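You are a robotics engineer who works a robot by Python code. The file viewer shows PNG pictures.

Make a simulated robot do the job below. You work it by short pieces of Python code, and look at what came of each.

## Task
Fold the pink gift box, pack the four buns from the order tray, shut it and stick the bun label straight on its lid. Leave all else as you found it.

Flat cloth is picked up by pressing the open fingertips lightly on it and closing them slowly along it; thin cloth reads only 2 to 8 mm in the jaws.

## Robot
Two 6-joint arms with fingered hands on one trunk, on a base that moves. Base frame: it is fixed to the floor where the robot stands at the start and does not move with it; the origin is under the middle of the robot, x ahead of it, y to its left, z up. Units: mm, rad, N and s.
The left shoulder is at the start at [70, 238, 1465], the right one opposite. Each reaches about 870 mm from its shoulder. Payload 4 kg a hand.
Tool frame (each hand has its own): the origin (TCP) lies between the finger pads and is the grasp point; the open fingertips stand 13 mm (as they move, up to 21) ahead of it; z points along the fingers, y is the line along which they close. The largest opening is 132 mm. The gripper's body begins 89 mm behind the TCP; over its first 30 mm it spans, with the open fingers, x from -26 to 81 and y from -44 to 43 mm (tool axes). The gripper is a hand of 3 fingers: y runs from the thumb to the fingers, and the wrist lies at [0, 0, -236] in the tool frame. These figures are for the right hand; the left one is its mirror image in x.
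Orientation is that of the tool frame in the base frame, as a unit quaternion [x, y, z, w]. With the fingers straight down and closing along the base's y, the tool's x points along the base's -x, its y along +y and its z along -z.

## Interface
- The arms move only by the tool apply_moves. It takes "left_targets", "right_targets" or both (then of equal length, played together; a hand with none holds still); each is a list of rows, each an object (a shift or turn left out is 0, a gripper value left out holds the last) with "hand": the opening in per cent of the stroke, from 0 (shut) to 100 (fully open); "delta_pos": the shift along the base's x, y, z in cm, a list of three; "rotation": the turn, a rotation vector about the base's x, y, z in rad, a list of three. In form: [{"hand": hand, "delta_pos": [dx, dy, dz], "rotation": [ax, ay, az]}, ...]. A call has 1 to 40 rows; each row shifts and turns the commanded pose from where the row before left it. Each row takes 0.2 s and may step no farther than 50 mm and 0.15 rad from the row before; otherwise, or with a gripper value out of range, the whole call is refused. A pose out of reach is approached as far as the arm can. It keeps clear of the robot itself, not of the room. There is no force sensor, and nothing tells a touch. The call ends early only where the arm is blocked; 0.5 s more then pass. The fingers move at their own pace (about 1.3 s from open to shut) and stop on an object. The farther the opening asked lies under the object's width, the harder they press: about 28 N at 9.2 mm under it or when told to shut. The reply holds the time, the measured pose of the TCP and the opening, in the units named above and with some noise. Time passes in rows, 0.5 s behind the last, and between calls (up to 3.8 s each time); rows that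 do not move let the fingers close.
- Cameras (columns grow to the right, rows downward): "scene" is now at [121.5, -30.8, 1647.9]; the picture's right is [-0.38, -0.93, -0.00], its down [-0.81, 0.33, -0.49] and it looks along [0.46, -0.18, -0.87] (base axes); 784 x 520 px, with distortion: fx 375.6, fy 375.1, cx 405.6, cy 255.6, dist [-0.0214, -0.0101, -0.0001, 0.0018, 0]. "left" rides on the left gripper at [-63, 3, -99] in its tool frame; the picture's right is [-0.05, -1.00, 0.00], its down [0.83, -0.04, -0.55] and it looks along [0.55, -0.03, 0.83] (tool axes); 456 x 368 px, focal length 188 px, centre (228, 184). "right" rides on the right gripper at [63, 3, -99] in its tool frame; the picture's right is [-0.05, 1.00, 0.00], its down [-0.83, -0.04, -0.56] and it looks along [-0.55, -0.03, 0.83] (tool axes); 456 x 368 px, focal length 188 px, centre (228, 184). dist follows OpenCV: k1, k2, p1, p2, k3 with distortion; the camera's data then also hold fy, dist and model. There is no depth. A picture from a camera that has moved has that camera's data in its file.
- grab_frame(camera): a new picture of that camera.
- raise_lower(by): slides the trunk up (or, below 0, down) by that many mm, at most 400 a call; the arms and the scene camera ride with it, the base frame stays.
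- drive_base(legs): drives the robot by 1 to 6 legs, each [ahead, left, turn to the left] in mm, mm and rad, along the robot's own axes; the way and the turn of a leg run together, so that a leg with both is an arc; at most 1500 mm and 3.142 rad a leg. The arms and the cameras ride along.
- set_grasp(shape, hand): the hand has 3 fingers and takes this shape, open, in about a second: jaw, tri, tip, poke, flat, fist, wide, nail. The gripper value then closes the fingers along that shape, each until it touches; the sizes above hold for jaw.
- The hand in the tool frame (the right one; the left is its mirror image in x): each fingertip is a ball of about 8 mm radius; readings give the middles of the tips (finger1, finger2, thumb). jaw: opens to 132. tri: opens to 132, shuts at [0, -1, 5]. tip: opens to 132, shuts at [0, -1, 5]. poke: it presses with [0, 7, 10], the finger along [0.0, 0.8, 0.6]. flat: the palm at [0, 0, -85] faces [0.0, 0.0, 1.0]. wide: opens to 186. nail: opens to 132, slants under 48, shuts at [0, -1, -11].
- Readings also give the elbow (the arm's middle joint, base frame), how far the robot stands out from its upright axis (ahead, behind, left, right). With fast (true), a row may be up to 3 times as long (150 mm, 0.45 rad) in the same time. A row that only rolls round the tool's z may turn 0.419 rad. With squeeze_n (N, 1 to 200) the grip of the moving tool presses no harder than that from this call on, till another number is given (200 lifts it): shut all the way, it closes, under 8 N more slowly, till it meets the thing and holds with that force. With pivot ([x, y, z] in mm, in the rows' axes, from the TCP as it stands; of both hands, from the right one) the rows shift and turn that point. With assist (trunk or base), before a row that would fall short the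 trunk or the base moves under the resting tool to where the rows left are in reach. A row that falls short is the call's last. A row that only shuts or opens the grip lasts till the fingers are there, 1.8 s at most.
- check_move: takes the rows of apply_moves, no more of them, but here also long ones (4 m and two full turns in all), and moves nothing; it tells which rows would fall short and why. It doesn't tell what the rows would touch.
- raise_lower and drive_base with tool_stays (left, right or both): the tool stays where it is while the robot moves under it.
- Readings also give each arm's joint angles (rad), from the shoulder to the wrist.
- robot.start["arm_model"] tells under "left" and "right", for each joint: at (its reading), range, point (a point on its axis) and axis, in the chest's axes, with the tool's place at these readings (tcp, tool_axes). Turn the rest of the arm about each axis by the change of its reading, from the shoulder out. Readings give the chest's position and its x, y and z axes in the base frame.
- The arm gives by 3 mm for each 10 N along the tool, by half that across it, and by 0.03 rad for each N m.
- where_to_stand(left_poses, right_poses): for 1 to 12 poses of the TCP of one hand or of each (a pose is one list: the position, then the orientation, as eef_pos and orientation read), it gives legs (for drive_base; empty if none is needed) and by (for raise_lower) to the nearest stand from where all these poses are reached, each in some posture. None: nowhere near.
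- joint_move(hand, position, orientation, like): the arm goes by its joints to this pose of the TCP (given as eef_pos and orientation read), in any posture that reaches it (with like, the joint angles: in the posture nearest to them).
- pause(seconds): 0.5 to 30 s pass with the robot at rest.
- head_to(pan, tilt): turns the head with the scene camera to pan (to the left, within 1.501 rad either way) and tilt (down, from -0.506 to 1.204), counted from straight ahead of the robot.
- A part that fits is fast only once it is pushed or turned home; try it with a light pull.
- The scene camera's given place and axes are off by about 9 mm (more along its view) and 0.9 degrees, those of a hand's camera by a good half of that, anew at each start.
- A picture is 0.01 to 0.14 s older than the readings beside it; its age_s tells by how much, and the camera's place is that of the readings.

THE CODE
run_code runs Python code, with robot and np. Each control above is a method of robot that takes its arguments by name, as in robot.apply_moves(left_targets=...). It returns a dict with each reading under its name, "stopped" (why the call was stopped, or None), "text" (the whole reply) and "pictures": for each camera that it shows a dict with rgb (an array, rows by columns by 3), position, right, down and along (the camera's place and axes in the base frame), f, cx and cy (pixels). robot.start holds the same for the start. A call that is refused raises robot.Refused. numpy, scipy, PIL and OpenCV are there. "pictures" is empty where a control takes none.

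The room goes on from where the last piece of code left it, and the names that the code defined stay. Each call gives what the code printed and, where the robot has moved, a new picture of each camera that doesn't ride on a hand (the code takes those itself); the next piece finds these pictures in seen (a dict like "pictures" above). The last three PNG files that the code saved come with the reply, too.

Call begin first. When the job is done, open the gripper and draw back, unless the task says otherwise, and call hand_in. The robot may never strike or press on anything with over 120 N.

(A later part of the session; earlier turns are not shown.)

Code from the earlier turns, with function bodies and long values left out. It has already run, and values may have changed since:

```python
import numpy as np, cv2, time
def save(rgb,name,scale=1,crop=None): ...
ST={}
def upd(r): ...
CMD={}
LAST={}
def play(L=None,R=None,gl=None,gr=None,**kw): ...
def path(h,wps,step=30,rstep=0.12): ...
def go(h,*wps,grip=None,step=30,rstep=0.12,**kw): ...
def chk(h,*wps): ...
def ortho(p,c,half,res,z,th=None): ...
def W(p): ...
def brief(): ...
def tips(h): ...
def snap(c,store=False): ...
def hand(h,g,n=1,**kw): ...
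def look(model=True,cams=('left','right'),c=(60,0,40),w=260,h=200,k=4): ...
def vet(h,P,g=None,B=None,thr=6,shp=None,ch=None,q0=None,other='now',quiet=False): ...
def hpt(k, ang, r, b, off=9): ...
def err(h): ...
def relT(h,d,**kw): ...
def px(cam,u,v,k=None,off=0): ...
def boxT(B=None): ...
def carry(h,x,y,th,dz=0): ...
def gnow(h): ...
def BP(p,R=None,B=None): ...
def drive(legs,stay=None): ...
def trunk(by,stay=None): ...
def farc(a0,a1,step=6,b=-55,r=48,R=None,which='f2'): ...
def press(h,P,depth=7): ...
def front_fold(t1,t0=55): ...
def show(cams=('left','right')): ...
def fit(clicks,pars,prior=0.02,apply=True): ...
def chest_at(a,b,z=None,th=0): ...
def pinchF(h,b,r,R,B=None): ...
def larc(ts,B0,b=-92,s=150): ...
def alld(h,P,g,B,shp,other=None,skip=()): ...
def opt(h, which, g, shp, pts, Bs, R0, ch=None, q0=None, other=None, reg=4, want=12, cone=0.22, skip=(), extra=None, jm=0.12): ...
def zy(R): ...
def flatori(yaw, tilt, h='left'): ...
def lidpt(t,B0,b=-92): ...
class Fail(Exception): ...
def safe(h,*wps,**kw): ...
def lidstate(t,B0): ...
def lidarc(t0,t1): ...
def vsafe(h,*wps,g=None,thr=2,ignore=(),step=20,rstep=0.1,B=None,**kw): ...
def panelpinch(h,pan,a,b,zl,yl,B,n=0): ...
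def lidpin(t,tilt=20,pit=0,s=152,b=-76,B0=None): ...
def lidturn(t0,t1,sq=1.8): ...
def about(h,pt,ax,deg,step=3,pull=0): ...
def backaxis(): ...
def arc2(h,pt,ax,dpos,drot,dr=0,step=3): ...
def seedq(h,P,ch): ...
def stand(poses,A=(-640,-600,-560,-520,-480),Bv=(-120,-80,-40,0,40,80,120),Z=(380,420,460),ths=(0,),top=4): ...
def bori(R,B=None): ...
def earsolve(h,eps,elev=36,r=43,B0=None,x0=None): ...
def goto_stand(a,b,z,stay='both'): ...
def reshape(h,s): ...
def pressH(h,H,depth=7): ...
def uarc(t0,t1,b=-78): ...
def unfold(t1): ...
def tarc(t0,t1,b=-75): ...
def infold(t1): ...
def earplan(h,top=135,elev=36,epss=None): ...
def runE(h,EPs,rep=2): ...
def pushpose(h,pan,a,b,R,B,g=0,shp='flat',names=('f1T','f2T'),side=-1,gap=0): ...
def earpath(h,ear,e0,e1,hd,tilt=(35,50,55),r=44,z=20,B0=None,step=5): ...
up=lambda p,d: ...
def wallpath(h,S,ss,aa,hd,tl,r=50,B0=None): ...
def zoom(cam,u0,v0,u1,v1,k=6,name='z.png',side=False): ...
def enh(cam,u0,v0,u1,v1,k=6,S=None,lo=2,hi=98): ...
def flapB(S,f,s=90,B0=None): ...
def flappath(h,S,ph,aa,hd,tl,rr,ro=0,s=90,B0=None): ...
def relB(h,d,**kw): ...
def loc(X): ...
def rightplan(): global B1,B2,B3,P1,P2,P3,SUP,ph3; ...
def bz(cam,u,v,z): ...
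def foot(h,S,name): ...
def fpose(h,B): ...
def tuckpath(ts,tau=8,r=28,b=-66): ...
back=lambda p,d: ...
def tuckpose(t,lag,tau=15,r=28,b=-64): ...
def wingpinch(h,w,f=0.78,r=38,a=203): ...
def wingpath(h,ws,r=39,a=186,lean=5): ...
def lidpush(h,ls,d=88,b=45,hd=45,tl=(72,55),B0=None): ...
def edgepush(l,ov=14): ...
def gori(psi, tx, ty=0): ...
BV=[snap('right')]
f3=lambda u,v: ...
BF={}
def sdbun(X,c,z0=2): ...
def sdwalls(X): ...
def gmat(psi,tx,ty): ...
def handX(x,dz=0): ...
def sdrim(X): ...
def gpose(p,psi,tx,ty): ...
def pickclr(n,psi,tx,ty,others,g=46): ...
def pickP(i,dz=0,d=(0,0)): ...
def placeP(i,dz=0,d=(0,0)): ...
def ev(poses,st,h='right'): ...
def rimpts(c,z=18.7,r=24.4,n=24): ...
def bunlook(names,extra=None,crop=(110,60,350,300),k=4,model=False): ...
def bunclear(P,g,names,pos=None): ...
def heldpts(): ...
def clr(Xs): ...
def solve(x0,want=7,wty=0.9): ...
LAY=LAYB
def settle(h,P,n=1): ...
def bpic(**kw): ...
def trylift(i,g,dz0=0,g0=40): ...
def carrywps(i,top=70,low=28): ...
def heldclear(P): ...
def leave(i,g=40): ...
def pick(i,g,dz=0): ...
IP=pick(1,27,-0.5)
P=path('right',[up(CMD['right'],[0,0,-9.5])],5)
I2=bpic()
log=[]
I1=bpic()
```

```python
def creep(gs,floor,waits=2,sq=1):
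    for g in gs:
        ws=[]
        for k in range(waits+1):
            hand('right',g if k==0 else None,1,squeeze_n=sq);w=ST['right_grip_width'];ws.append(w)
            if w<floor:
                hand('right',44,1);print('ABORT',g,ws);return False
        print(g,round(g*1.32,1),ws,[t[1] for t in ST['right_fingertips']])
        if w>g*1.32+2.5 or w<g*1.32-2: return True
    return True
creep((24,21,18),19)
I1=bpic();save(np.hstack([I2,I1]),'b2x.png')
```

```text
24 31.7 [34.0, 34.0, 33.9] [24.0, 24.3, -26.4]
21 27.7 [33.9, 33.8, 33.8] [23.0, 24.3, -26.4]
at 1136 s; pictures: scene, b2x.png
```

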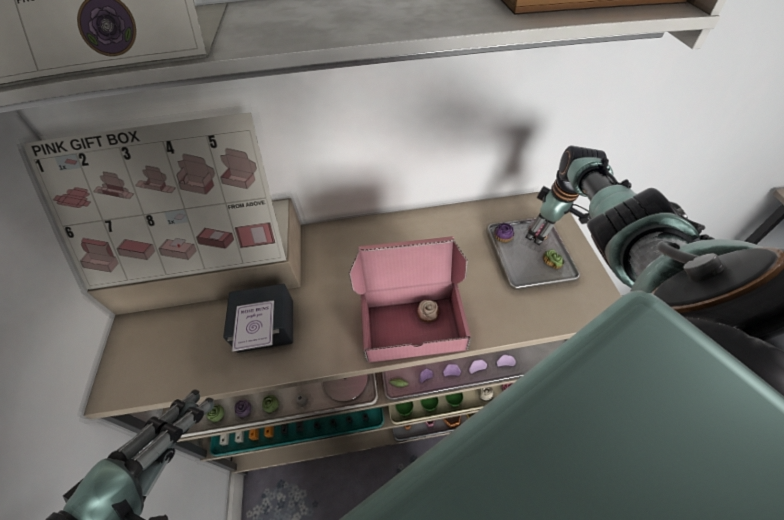

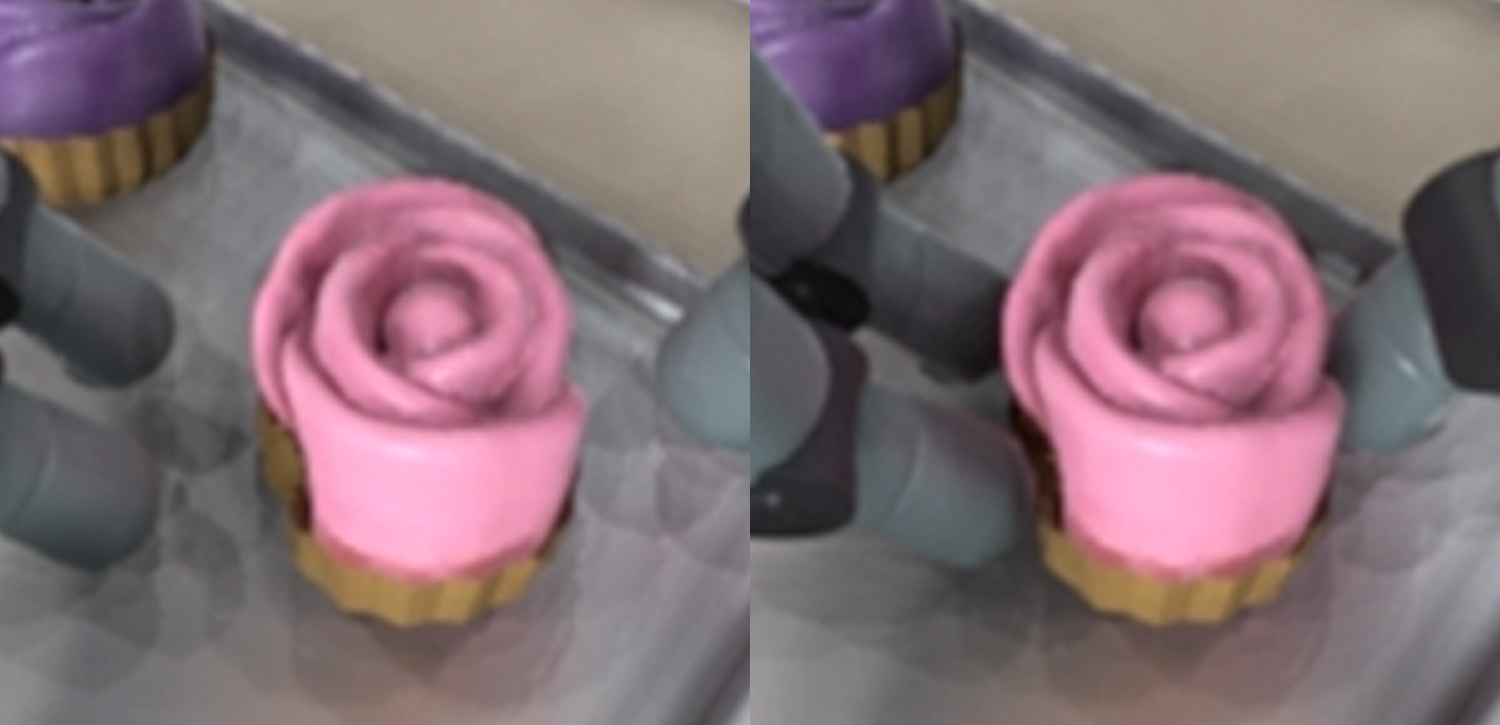

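```python
relT('right',[0,0,8],step=2);hand('right',None,1)
print(ST['right_grip_width'],ST['right_fingertips'],tips('right').round(1))
I2=bpic();save(np.hstack([I1,I2]),'b2x.png')
```

```text
27.9 [[12.6, 21.8, 4.8], [-11.8, 23.0, 5.0], [0.3, -23.0, 4.1]] [[ 145.8 -363.4   21.2]
 [ 162.  -345.3   24.5]
 [ 185.7 -386.5   26.8]]
at 1137 s; pictures: scene, b2x.png
```

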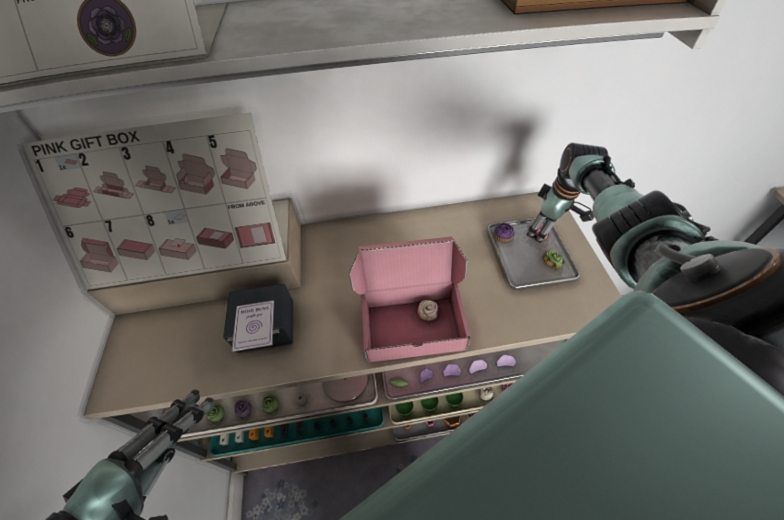

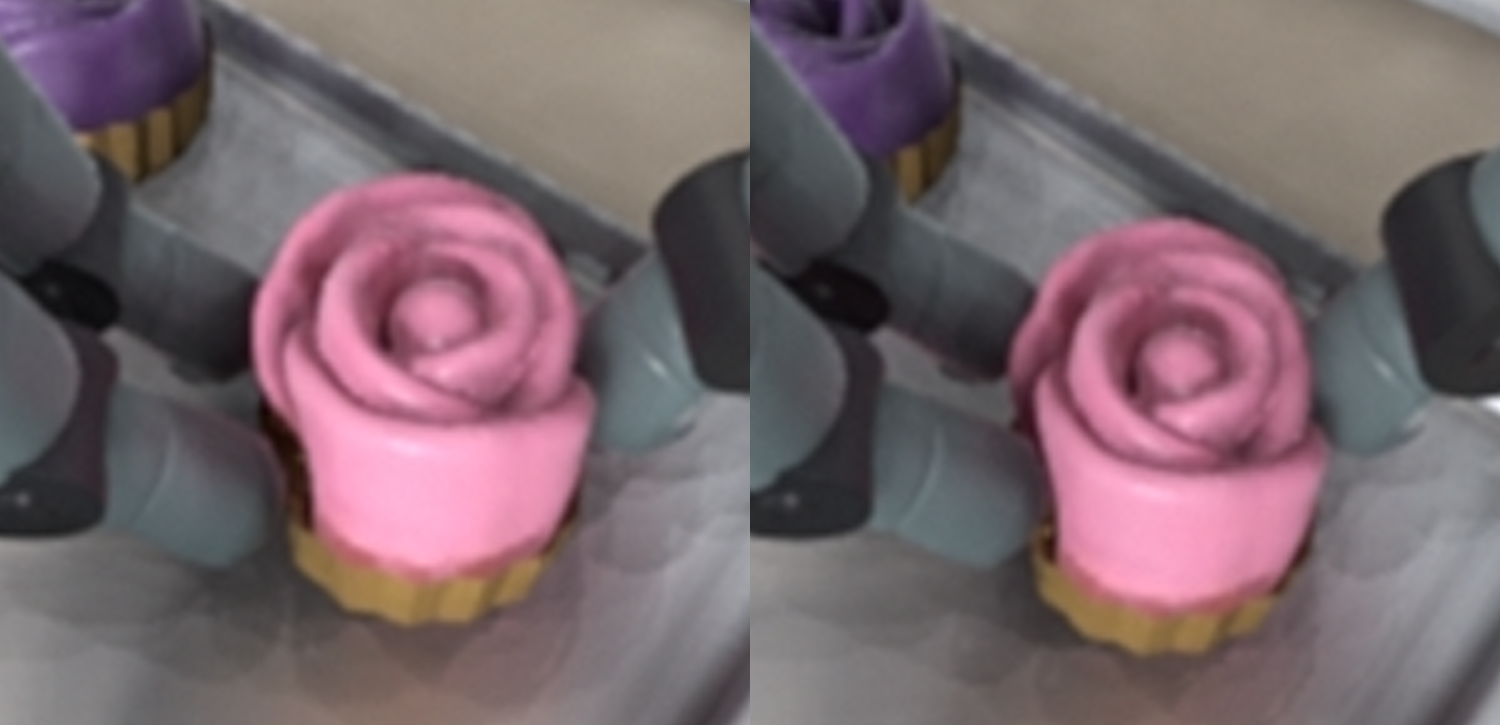

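```python
hand('right',36,1,squeeze_n=1);relT('right',[0,0,-8],step=4);hand('right',None,1);print(ST['right_grip_width'],tips('right').round(1))
I0=bpic()
ws=[]
for k in range(3): hand('right',22 if k==0 else None,1,squeeze_n=1);ws.append(ST['right_grip_width'])
print(1,ws);w0=ws[-1]
for sq in(1.2,1.4,1.6,1.8,2.0):
    ws=[]
    for k in range(3):
        hand('right',22,1,squeeze_n=sq);ws.append(ST['right_grip_width'])
        if ws[-1]<22: break
    print(sq,ws,[t[1] for t in ST['right_fingertips']])
    if ws[-1]<22: hand('right',40,1);print('ABORT');break
    if ws[-1]<w0-5: break
I1=bpic();save(np.hstack([I0,I1]),'b2x.png')
```

```text
47.1 [[ 138.5 -355.5   13.8]
 [ 154.6 -337.7   18.2]
 [ 191.4 -391.4   21.3]]
1 [28.2, 27.7, 27.8]
1.2 [28.6, 28.6, 28.6] [21.7, 21.4, -22.6]
1.4 [28.6, 28.6, 28.6] [21.7, 21.4, -22.6]
1.6 [28.6, 28.6, 28.6] [21.7, 21.4, -22.6]
1.8 [28.6, 28.6, 28.6] [21.7, 21.4, -22.6]
2.0 [28.6, 28.6, 28.6] [21.7, 21.4, -22.6]
at 1146 s; pictures: scene, b2x.png
```

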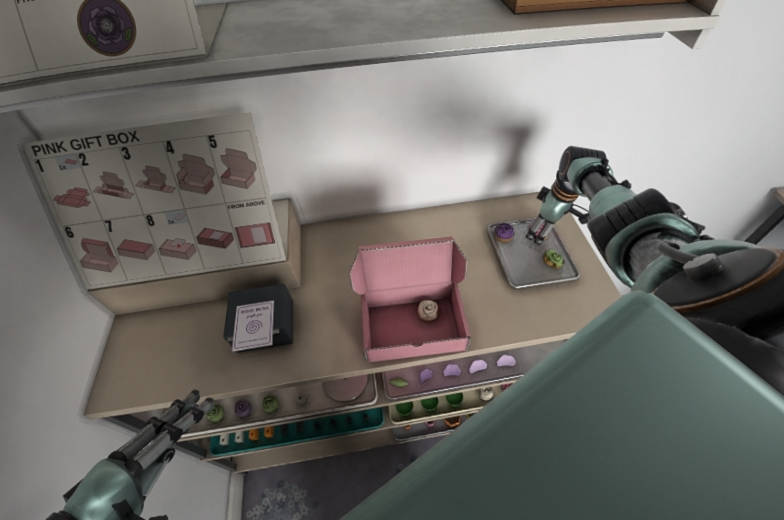

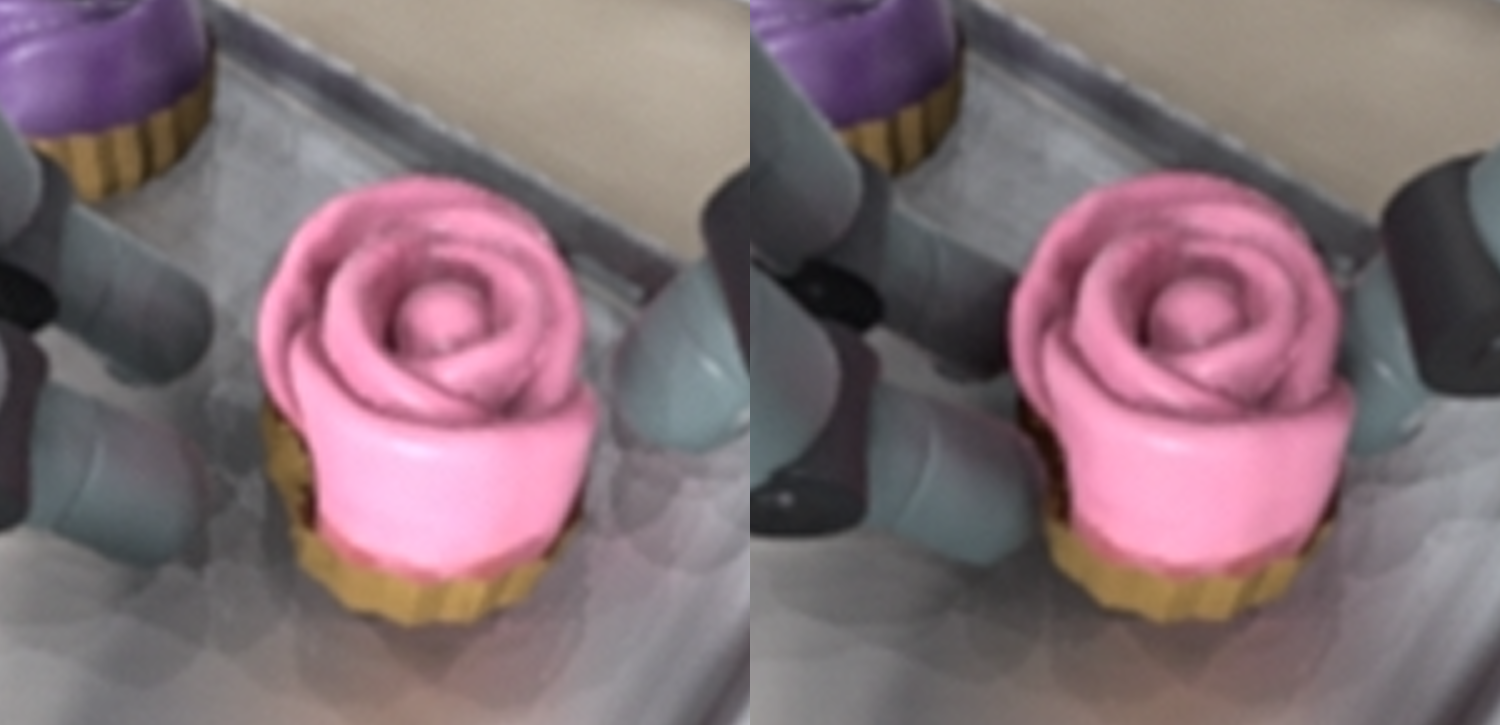

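```python
for sq in(1,1.25,1.5,1.75,2.0):
    ws=[]
    for k in range(3):
        hand('right',18.5,1,squeeze_n=sq);ws.append(ST['right_grip_width'])
        if ws[-1]<19: break
    print(sq,ws,[t[1] for t in ST['right_fingertips']])
    if ws[-1]<19: hand('right',40,1);print('ABORT');break
    if ws[-1]<25.3: break
I1=bpic()
if ws[-1]>=19:
    relT('right',[0,0,8],step=2);hand('right',None,1)
    print(ST['right_grip_width'],ST['right_fingertips'],tips('right').round(1))
I2=bpic();save(np.hstack([I1,I2]),'b2x.png')
```

```text
1 [27.6, 26.5, 25.5] [21.7, 21.5, -20.7]
1.25 [24.2, 24.2, 24.2] [19.7, 21.5, -20.7]
25.3 [[11.6, 19.7, 4.7], [-12.7, 21.5, 5.3], [0.0, -20.7, 4.5]] [[ 148.5 -363.8   22. ]
 [ 164.3 -345.4   24.8]
 [ 184.9 -384.3   26.7]]
at 1149 s; pictures: scene, b2x.png
```

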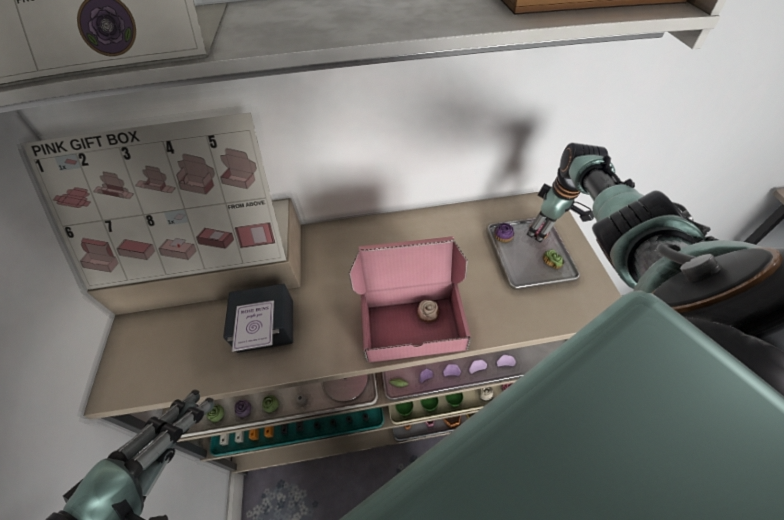

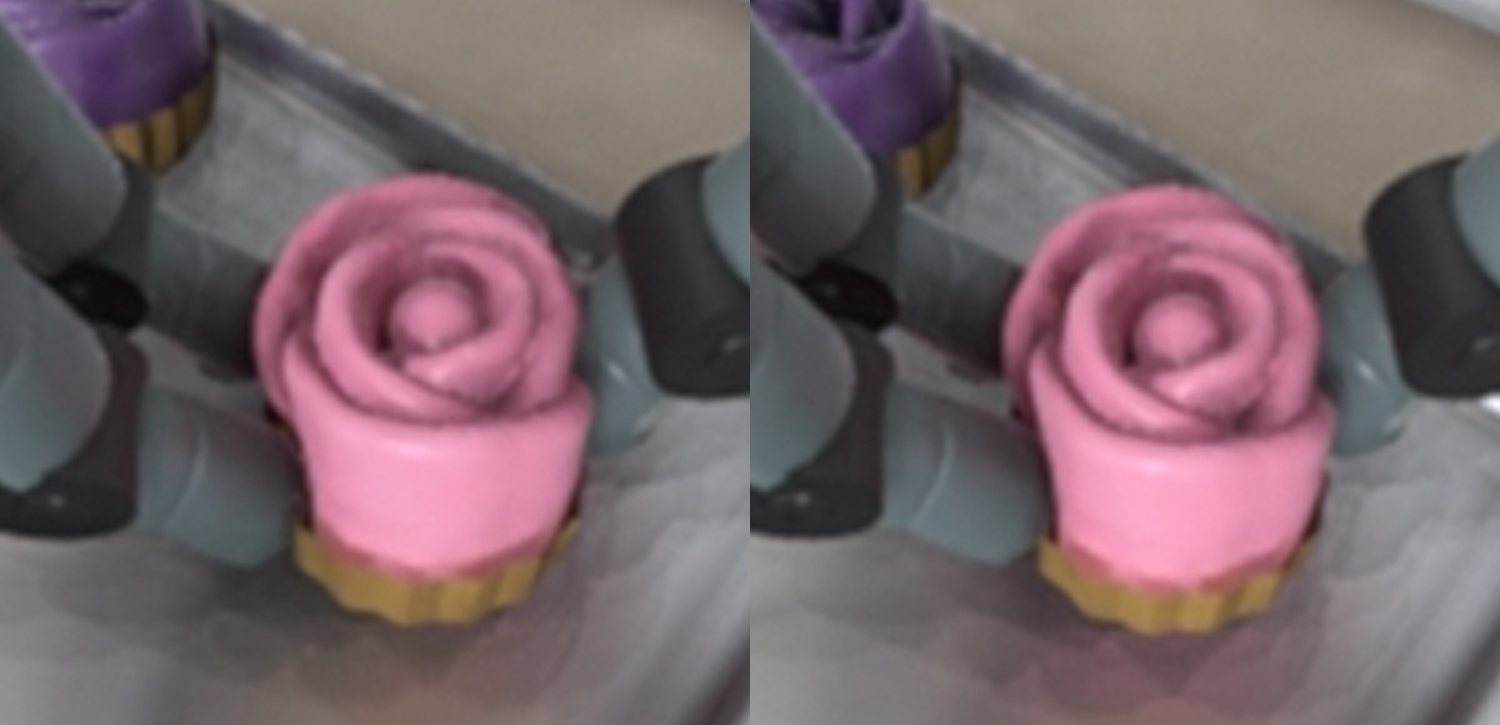

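```python
relT('right',[0,0,5],step=2);upd(robot.pause(seconds=2));I3=bpic();print(ST['right_grip_width'])
d=np.abs(I3[250:560,280:560].astype(float)-I2[250:560,280:560]).mean();print('diff',d)
INB={'cream':BP([30,-36,0])[:2]}
wps=[pickP(1,30)]+[pickP(1,50,(-35,55))]+carrywps(1,top=78,low=42)
P=path('right',wps,10,0.05)
vet('right',P,20,thr=12);print(heldclear(P),bunclear(P,20,['purple','green']),bunclear(P,20,['cream'],INB));print(chk('right',*wps)[:200])
save(np.hstack([I2,I3]),'b2x.png')
```

```text
25.3
diff 6.002607526881721
right n 62 ikerr 0.2 margin [0.65 0.23 0.24 1.85 0.07 0.37] dq 0.1 qend [-0.12  0.06  1.89 -0.09 -1.74 -0.71] {'F': (11.2, 'thM', 61)}
{'F': 13.7, 'B': 61.7, 'sR': 12.9, 'pR': 12.8, 'iR': 12.8, 'iL': 99, 'wR': 37.7, 'lid': 61.7, 'rim': 20.6} [31.3 29. ] [31.3  5.3]
every row is in reach
right fingertips at the last pose, as now bent (base frame): [[456.0, -333.0, 878.0], [477.0, -344.0, 881.0], [445.0, -374.0, 883.0]]
at 1152 s; pictures: scene, b2x.png
```

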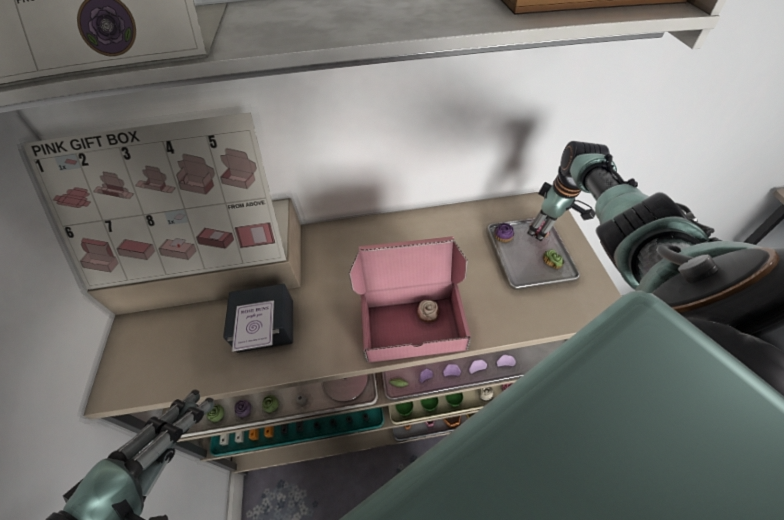

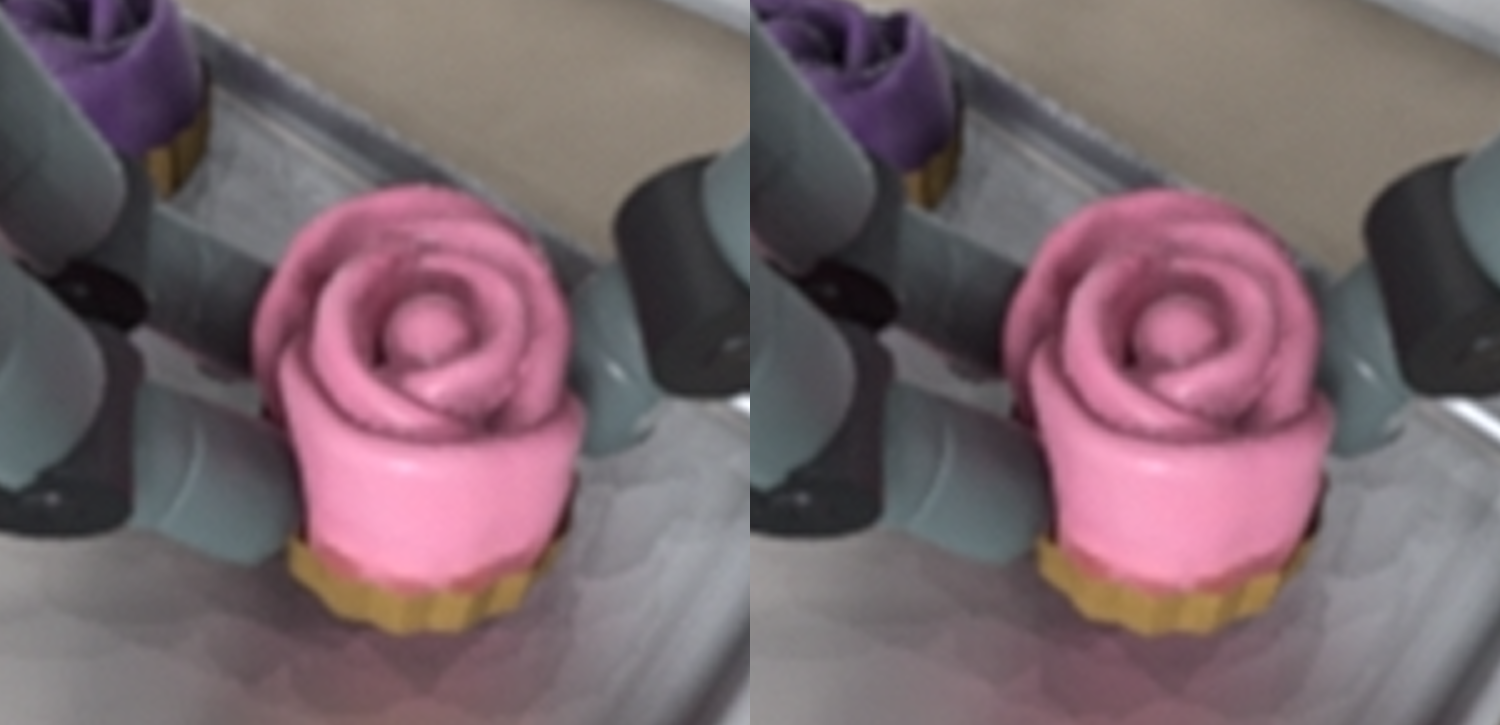

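```python
LAY[1][:2]=[-26,-41]
cw=carrywps(1,top=78,low=42);cw[4]=placeP(1,48,(-1,0))
wps=[pickP(1,30)]+[pickP(1,50,(-35,55))]+cw
safe('right',*wps[:4],step=8,rstep=0.05);I1=bpic();print(ST['right_grip_width'])
safe('right',*wps[4:],step=7,rstep=0.05);print(settle('right',wps[-1]),ST['right_grip_width'])
I2=bpic();save(np.hstack([I1,I2]),'b2x.png')
look(cams=('right',),c=(20,-10,30),w=200,h=160,k=5)
```

```text
25.3
[-0.6 -1.3 -0.6] 25.3
at 1170 s; pictures: scene, b2x.png, s.png, h.png
```

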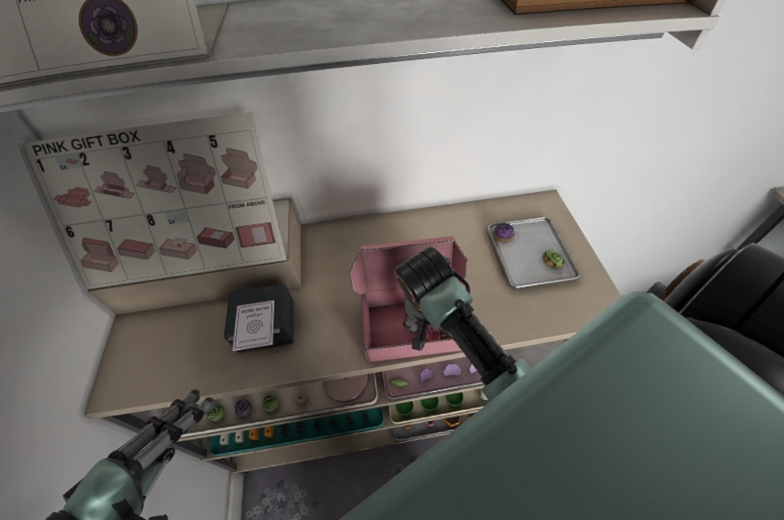

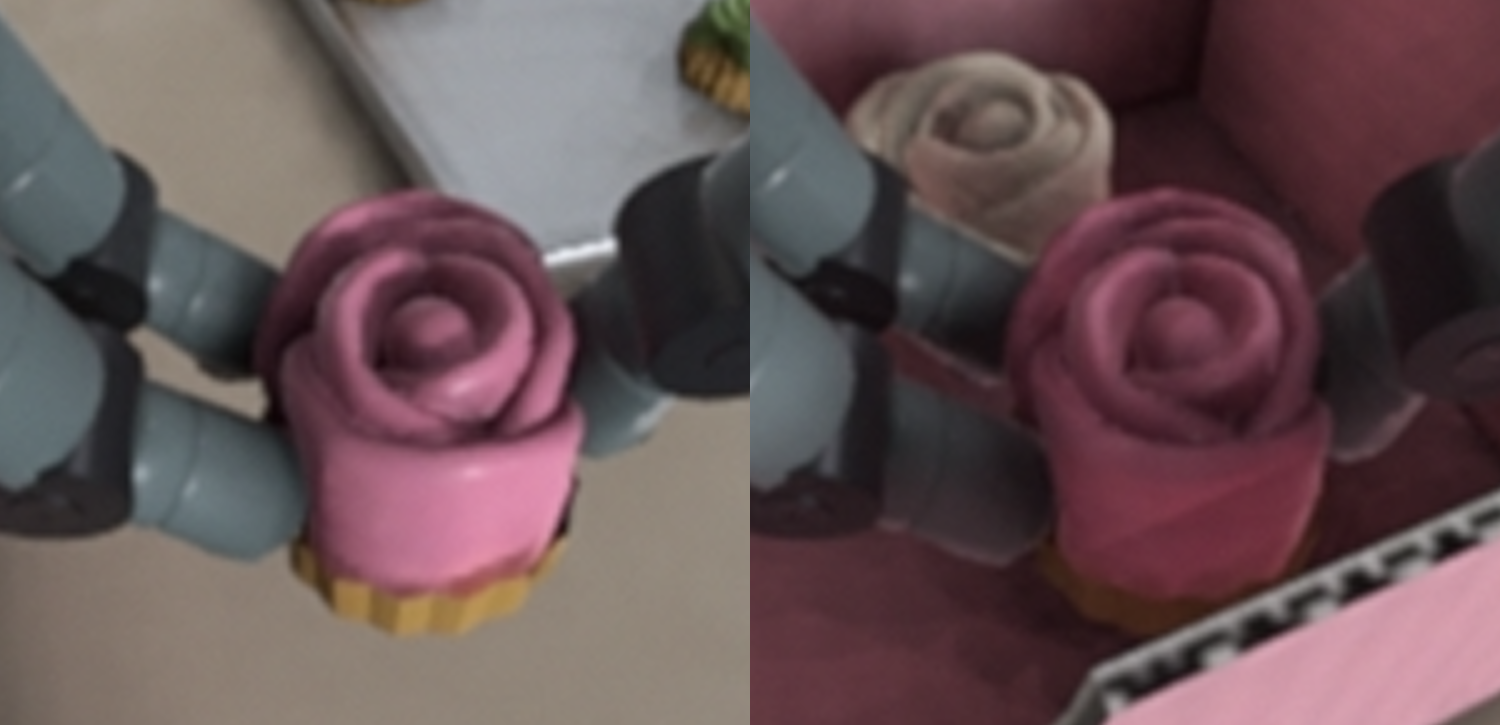

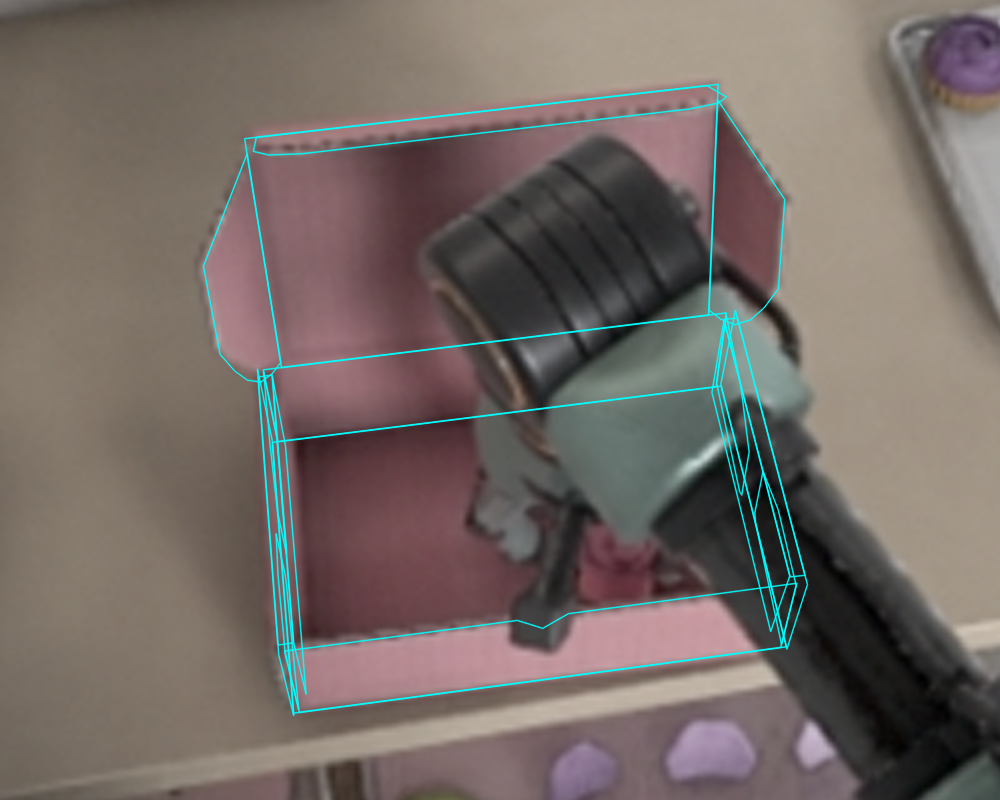

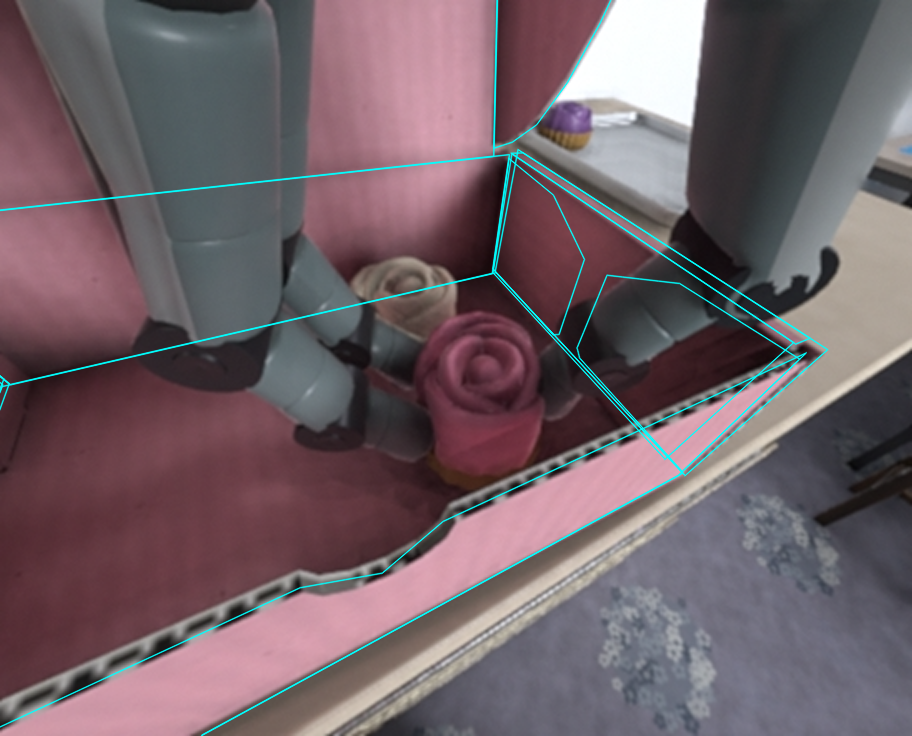

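```python
off=CMD['right'][0]-wps[-1][0]
Pp=placeP(1,2.0);go('right',(Pp[0]+off,Pp[1]),step=3);hand('right',None,1)
print(ST['right_grip_width'],loc(tips('right')).round(1))
hand('right',35,1);hand('right',None,1);print(ST['right_grip_width'],err('right').round(1))
I1=bpic()
assert ST['right_grip_width']>42
wps=leave(1);vet('right',path('right',wps,10,0.05),35,thr=8)
safe('right',*wps[:2],step=7);I2=bpic();safe('right',*wps[2:4],step=20)
save(np.hstack([I1,I2]),'b2x.png')
look(cams=(),c=(20,-10,30),w=200,h=160,k=5)
wps=[wps[4],pickP(2,70,(-130,50)),pickP(2,55,(-15,0)),pickP(2,34)]
P=path('right',wps,10,0.05);vet('right',P,44,thr=20);print(bunclear(P,44,['purple','green']))
vsafe('right',*wps[:3],thr=8,step=25,g=44);safe('right',wps[3],step=12);hand('right',None,2)
brief();bunlook(['purple'],crop=(60,20,400,330),k=3)
```

```text
25.3 [[-28.6 -18.9  15. ]
 [ -5.6 -26.5  17.7]
 [-33.6 -60.4  19.8]]
46.2 [-1.2 -2.7 -0.3]
right n 24 ikerr 0.1 margin [0.75 0.24 0.41 2.26 0.09 2.28] dq 0.06 qend [-0.4   0.84  2.09  0.6  -1.54 -0.44] {'F': (7.1, 'thM', 0)}
right n 35 ikerr 0.2 margin [0.76 0.71 0.41 2.05 0.23 1.81] dq 0.06 qend [ 0.27  0.75  1.07  0.66 -1.22 -1.19] {'sR': (9.2, 'f1T', 2), 'pR': (9.2, 'f1T', 2), 'iR': (9.9, 'f1T', 1), 'eFR': (16.3, 'f1T', 2), 'wR': (12.2, 'f2M', 8)}
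[31.6 15.9]
right n 14 ikerr 0.0 margin [0.76 0.76 0.41 2.05 0.27 1.9 ] dq 0.12 qend [ 0.18  0.82  1.22  0.73 -1.27 -1.1 ] {}
l [-231.1  319.9  234.2] z [ 0.76 -0.44 -0.47] y [ 0.41 -0.23  0.88] w 0.0 err [ 0.6  0.6 -0.5] 0.0 j [-0.48  0.46  2.39  1.09 -0.97 -0.74]
r [ 178.5 -285.5   56.5] z [ 0.25 -0.03 -0.97] y [0.26 0.96 0.04] w 57.4 err [-0.4 -2.6 -0.9] 0.005 j [ 0.24  0.76  1.12  0.67 -1.22 -1.16]
at 1181 s; pictures: scene, b2x.png, s.png, b.png
```

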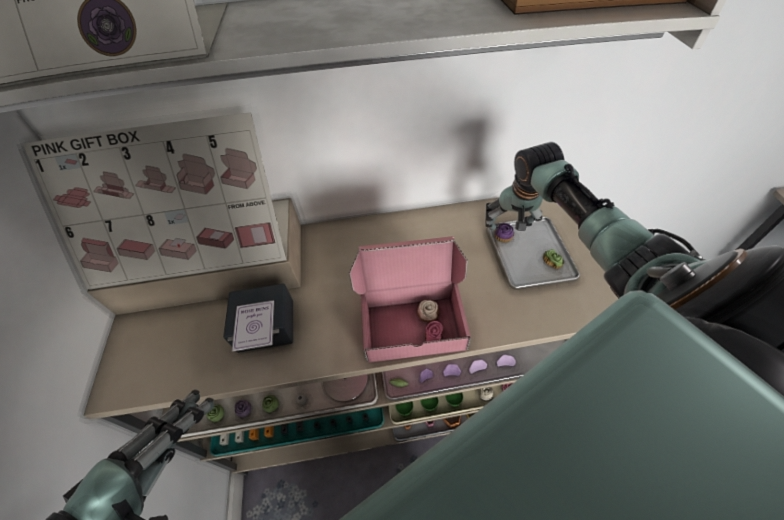

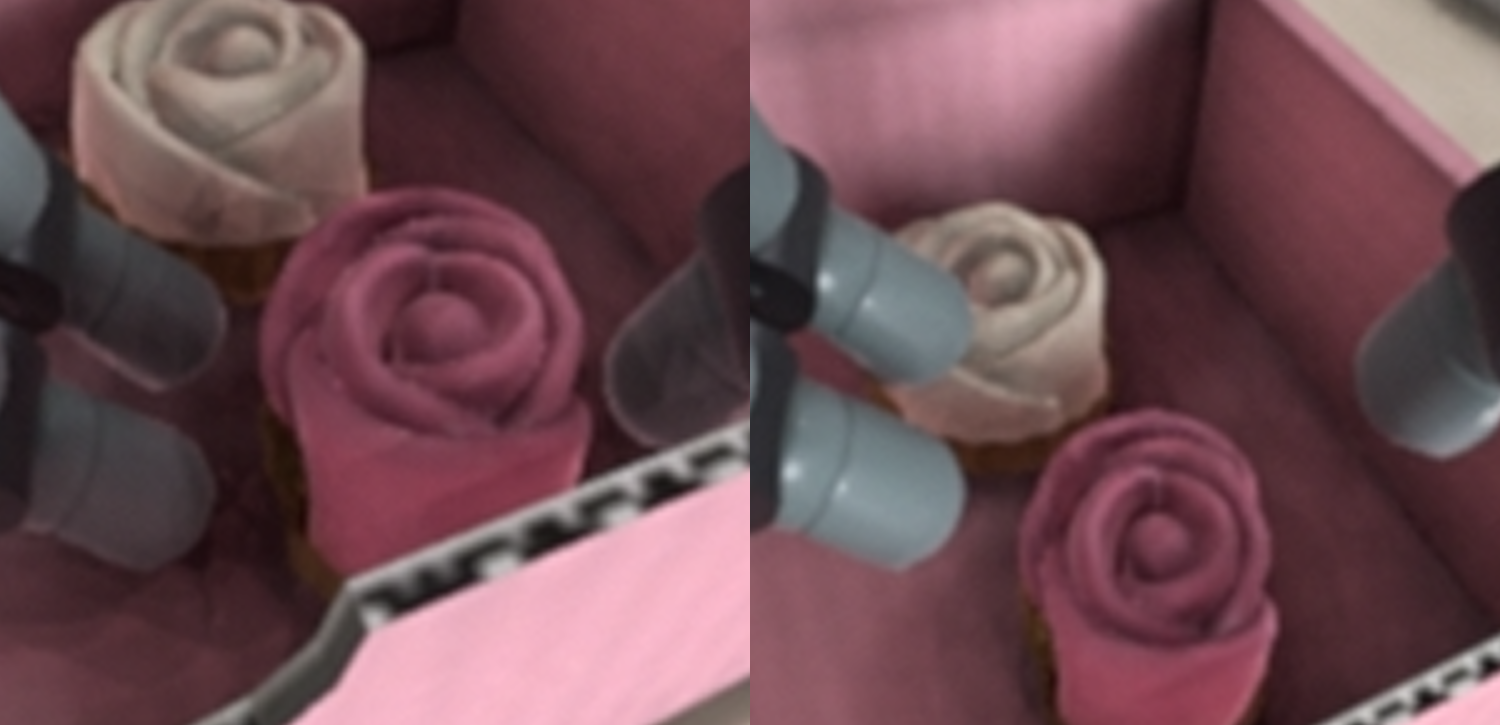

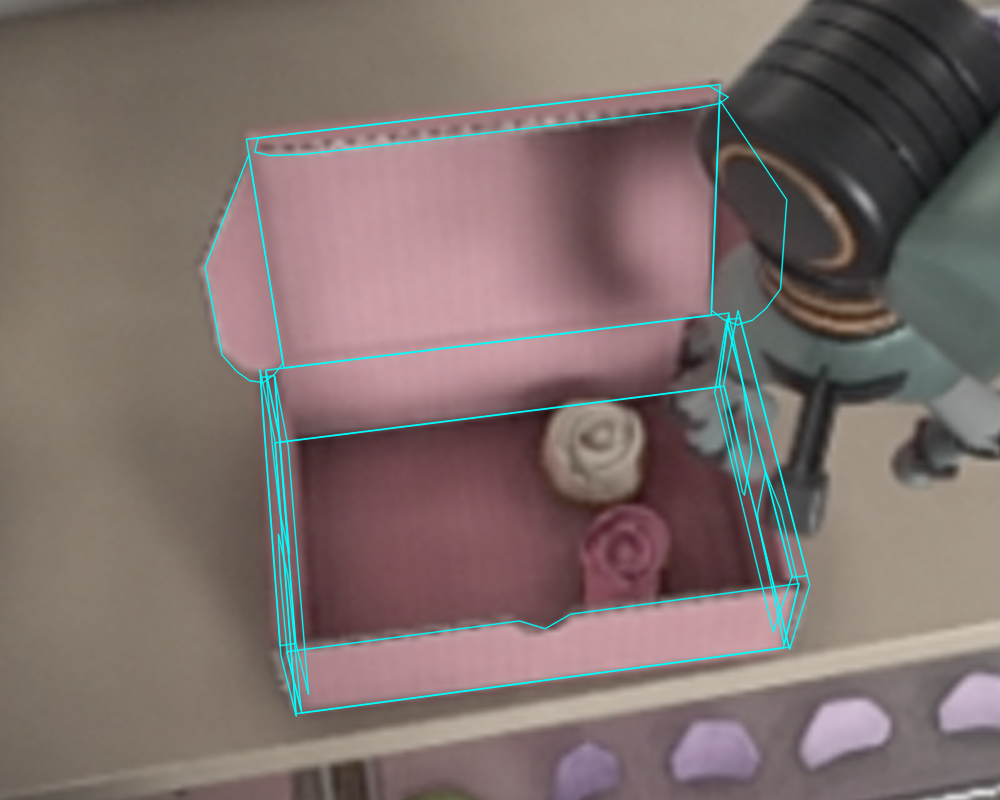

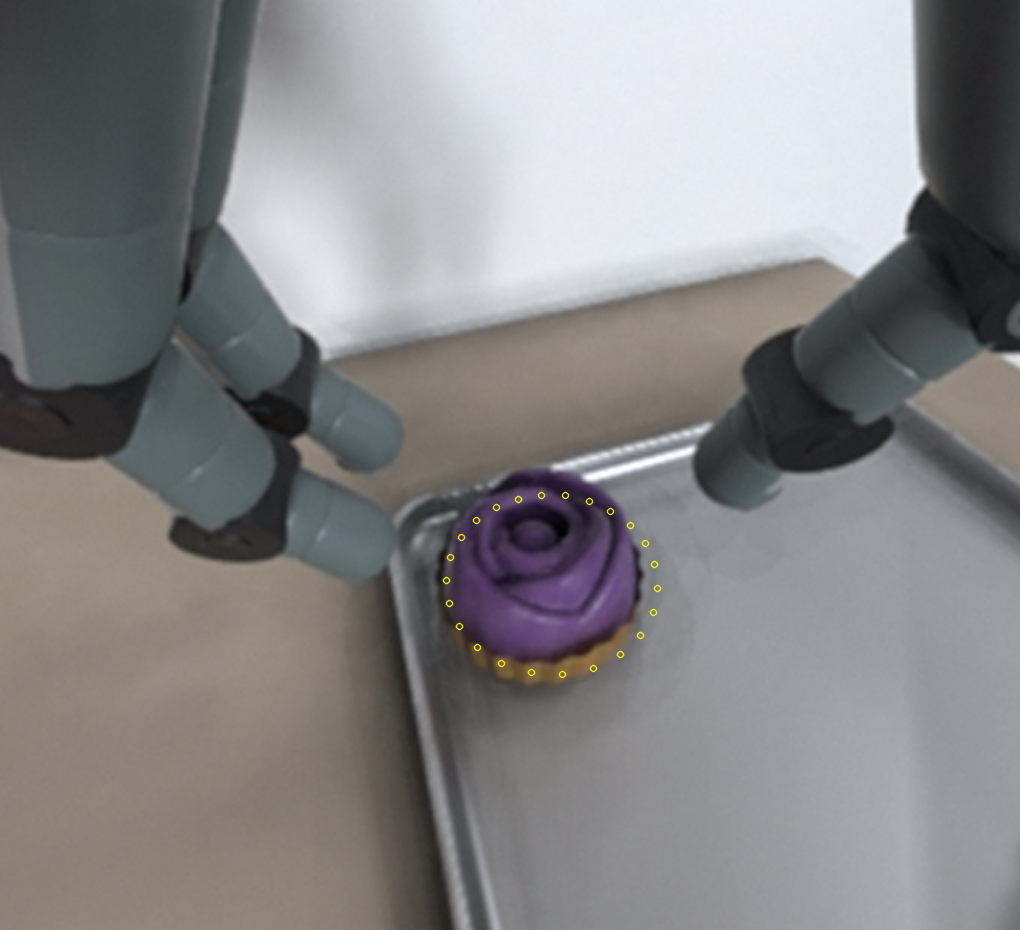

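```python
BF['purple']=BF['purple']+[2.1,2.2]
print([(dz,[bunclear([pickP(2,dz)],g,[])[0] for g in(44,38,33)]) for dz in(3,4,5,6)])
safe('right',pickP(2,16),step=7);print(settle('right',pickP(2,16)))
off=CMD['right'][0]-pickP(2,16)[0];sh=lambda P:(P[0]+off,P[1])
go('right',sh(pickP(2,5)),step=4);hand('right',None,1);print(tips('right').round(1))
IQ=bpic()
hand('right',35,1,squeeze_n=1);hand('right',None,1);print(ST['right_grip_width'])
go('right',sh(pickP(2,5,(-6,-18))),step=2.5);hand('right',None,1);print(ST['right_grip_width'],err('right').round(1))
I1=bpic()
hand('right',44,1);hand('right',None,1)
BF['purple']=BF['purple']+[-6,-17]
I2=bpic(pts=rimpts(BF['purple']));save(np.hstack([IQ,I1,I2]),'b3x.png',scale=0.8)
```

```text
[(3, [np.float64(4.7), np.float64(2.0), np.float64(0.3)]), (4, [np.float64(5.4), np.float64(2.8), np.float64(1.2)]), (5, [np.float64(6.1), np.float64(3.7), np.float64(2.1)]), (6, [np.float64(6.8), np.float64(4.5), np.float64(3.1)])]
[-0.1 -1.4  0.1]
[[ 180.5 -240.9   21.2]
 [ 202.4 -247.    27.5]
 [ 172.3 -317.3   23.1]]
46.0
44.9 [-1.4 -1.5  0.2]
at 1189 s; pictures: scene, b3x.png
```

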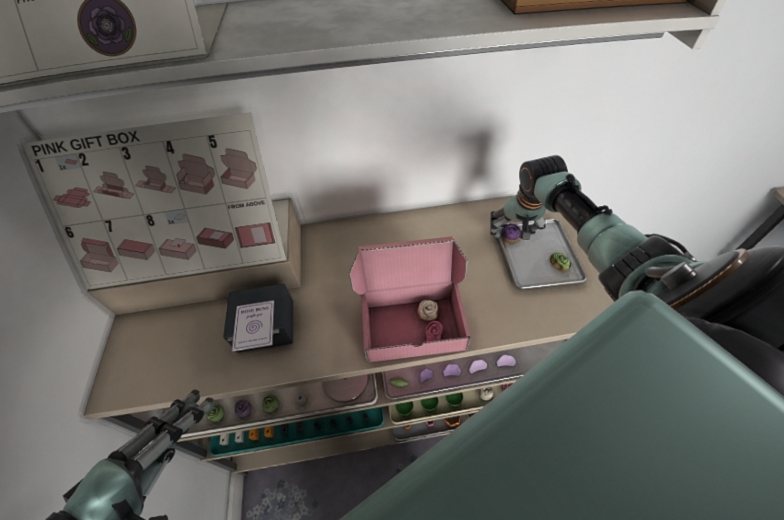

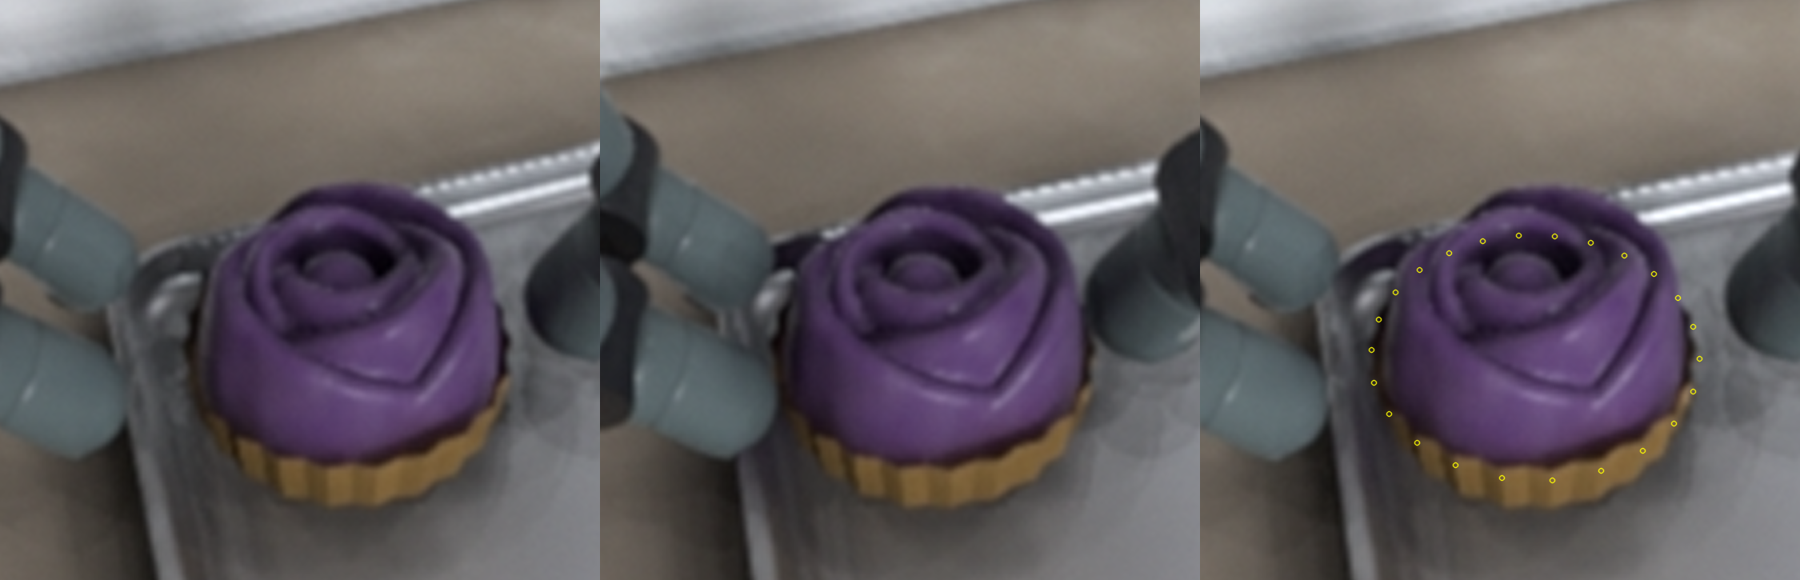

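```python
relT('right',[0,0,28],step=7);hand('right',80,1);relT('right',[-35,-25,25],step=15);hand('right',None,2)
pT=snap('right');pS=snap('scene')
o1=ortho(BV[2],W([125,-335,0])[:2],(130,125),0.4,863);o2=ortho(pT,W([125,-335,0])[:2],(130,125),0.4,863);o3=ortho(pS,W([125,-335,0])[:2],(130,125),0.4,863)
save(np.hstack([o1,o2,o3]),'o.png',scale=0.95)
```

```text
at 1193 s; pictures: scene, o.png
```

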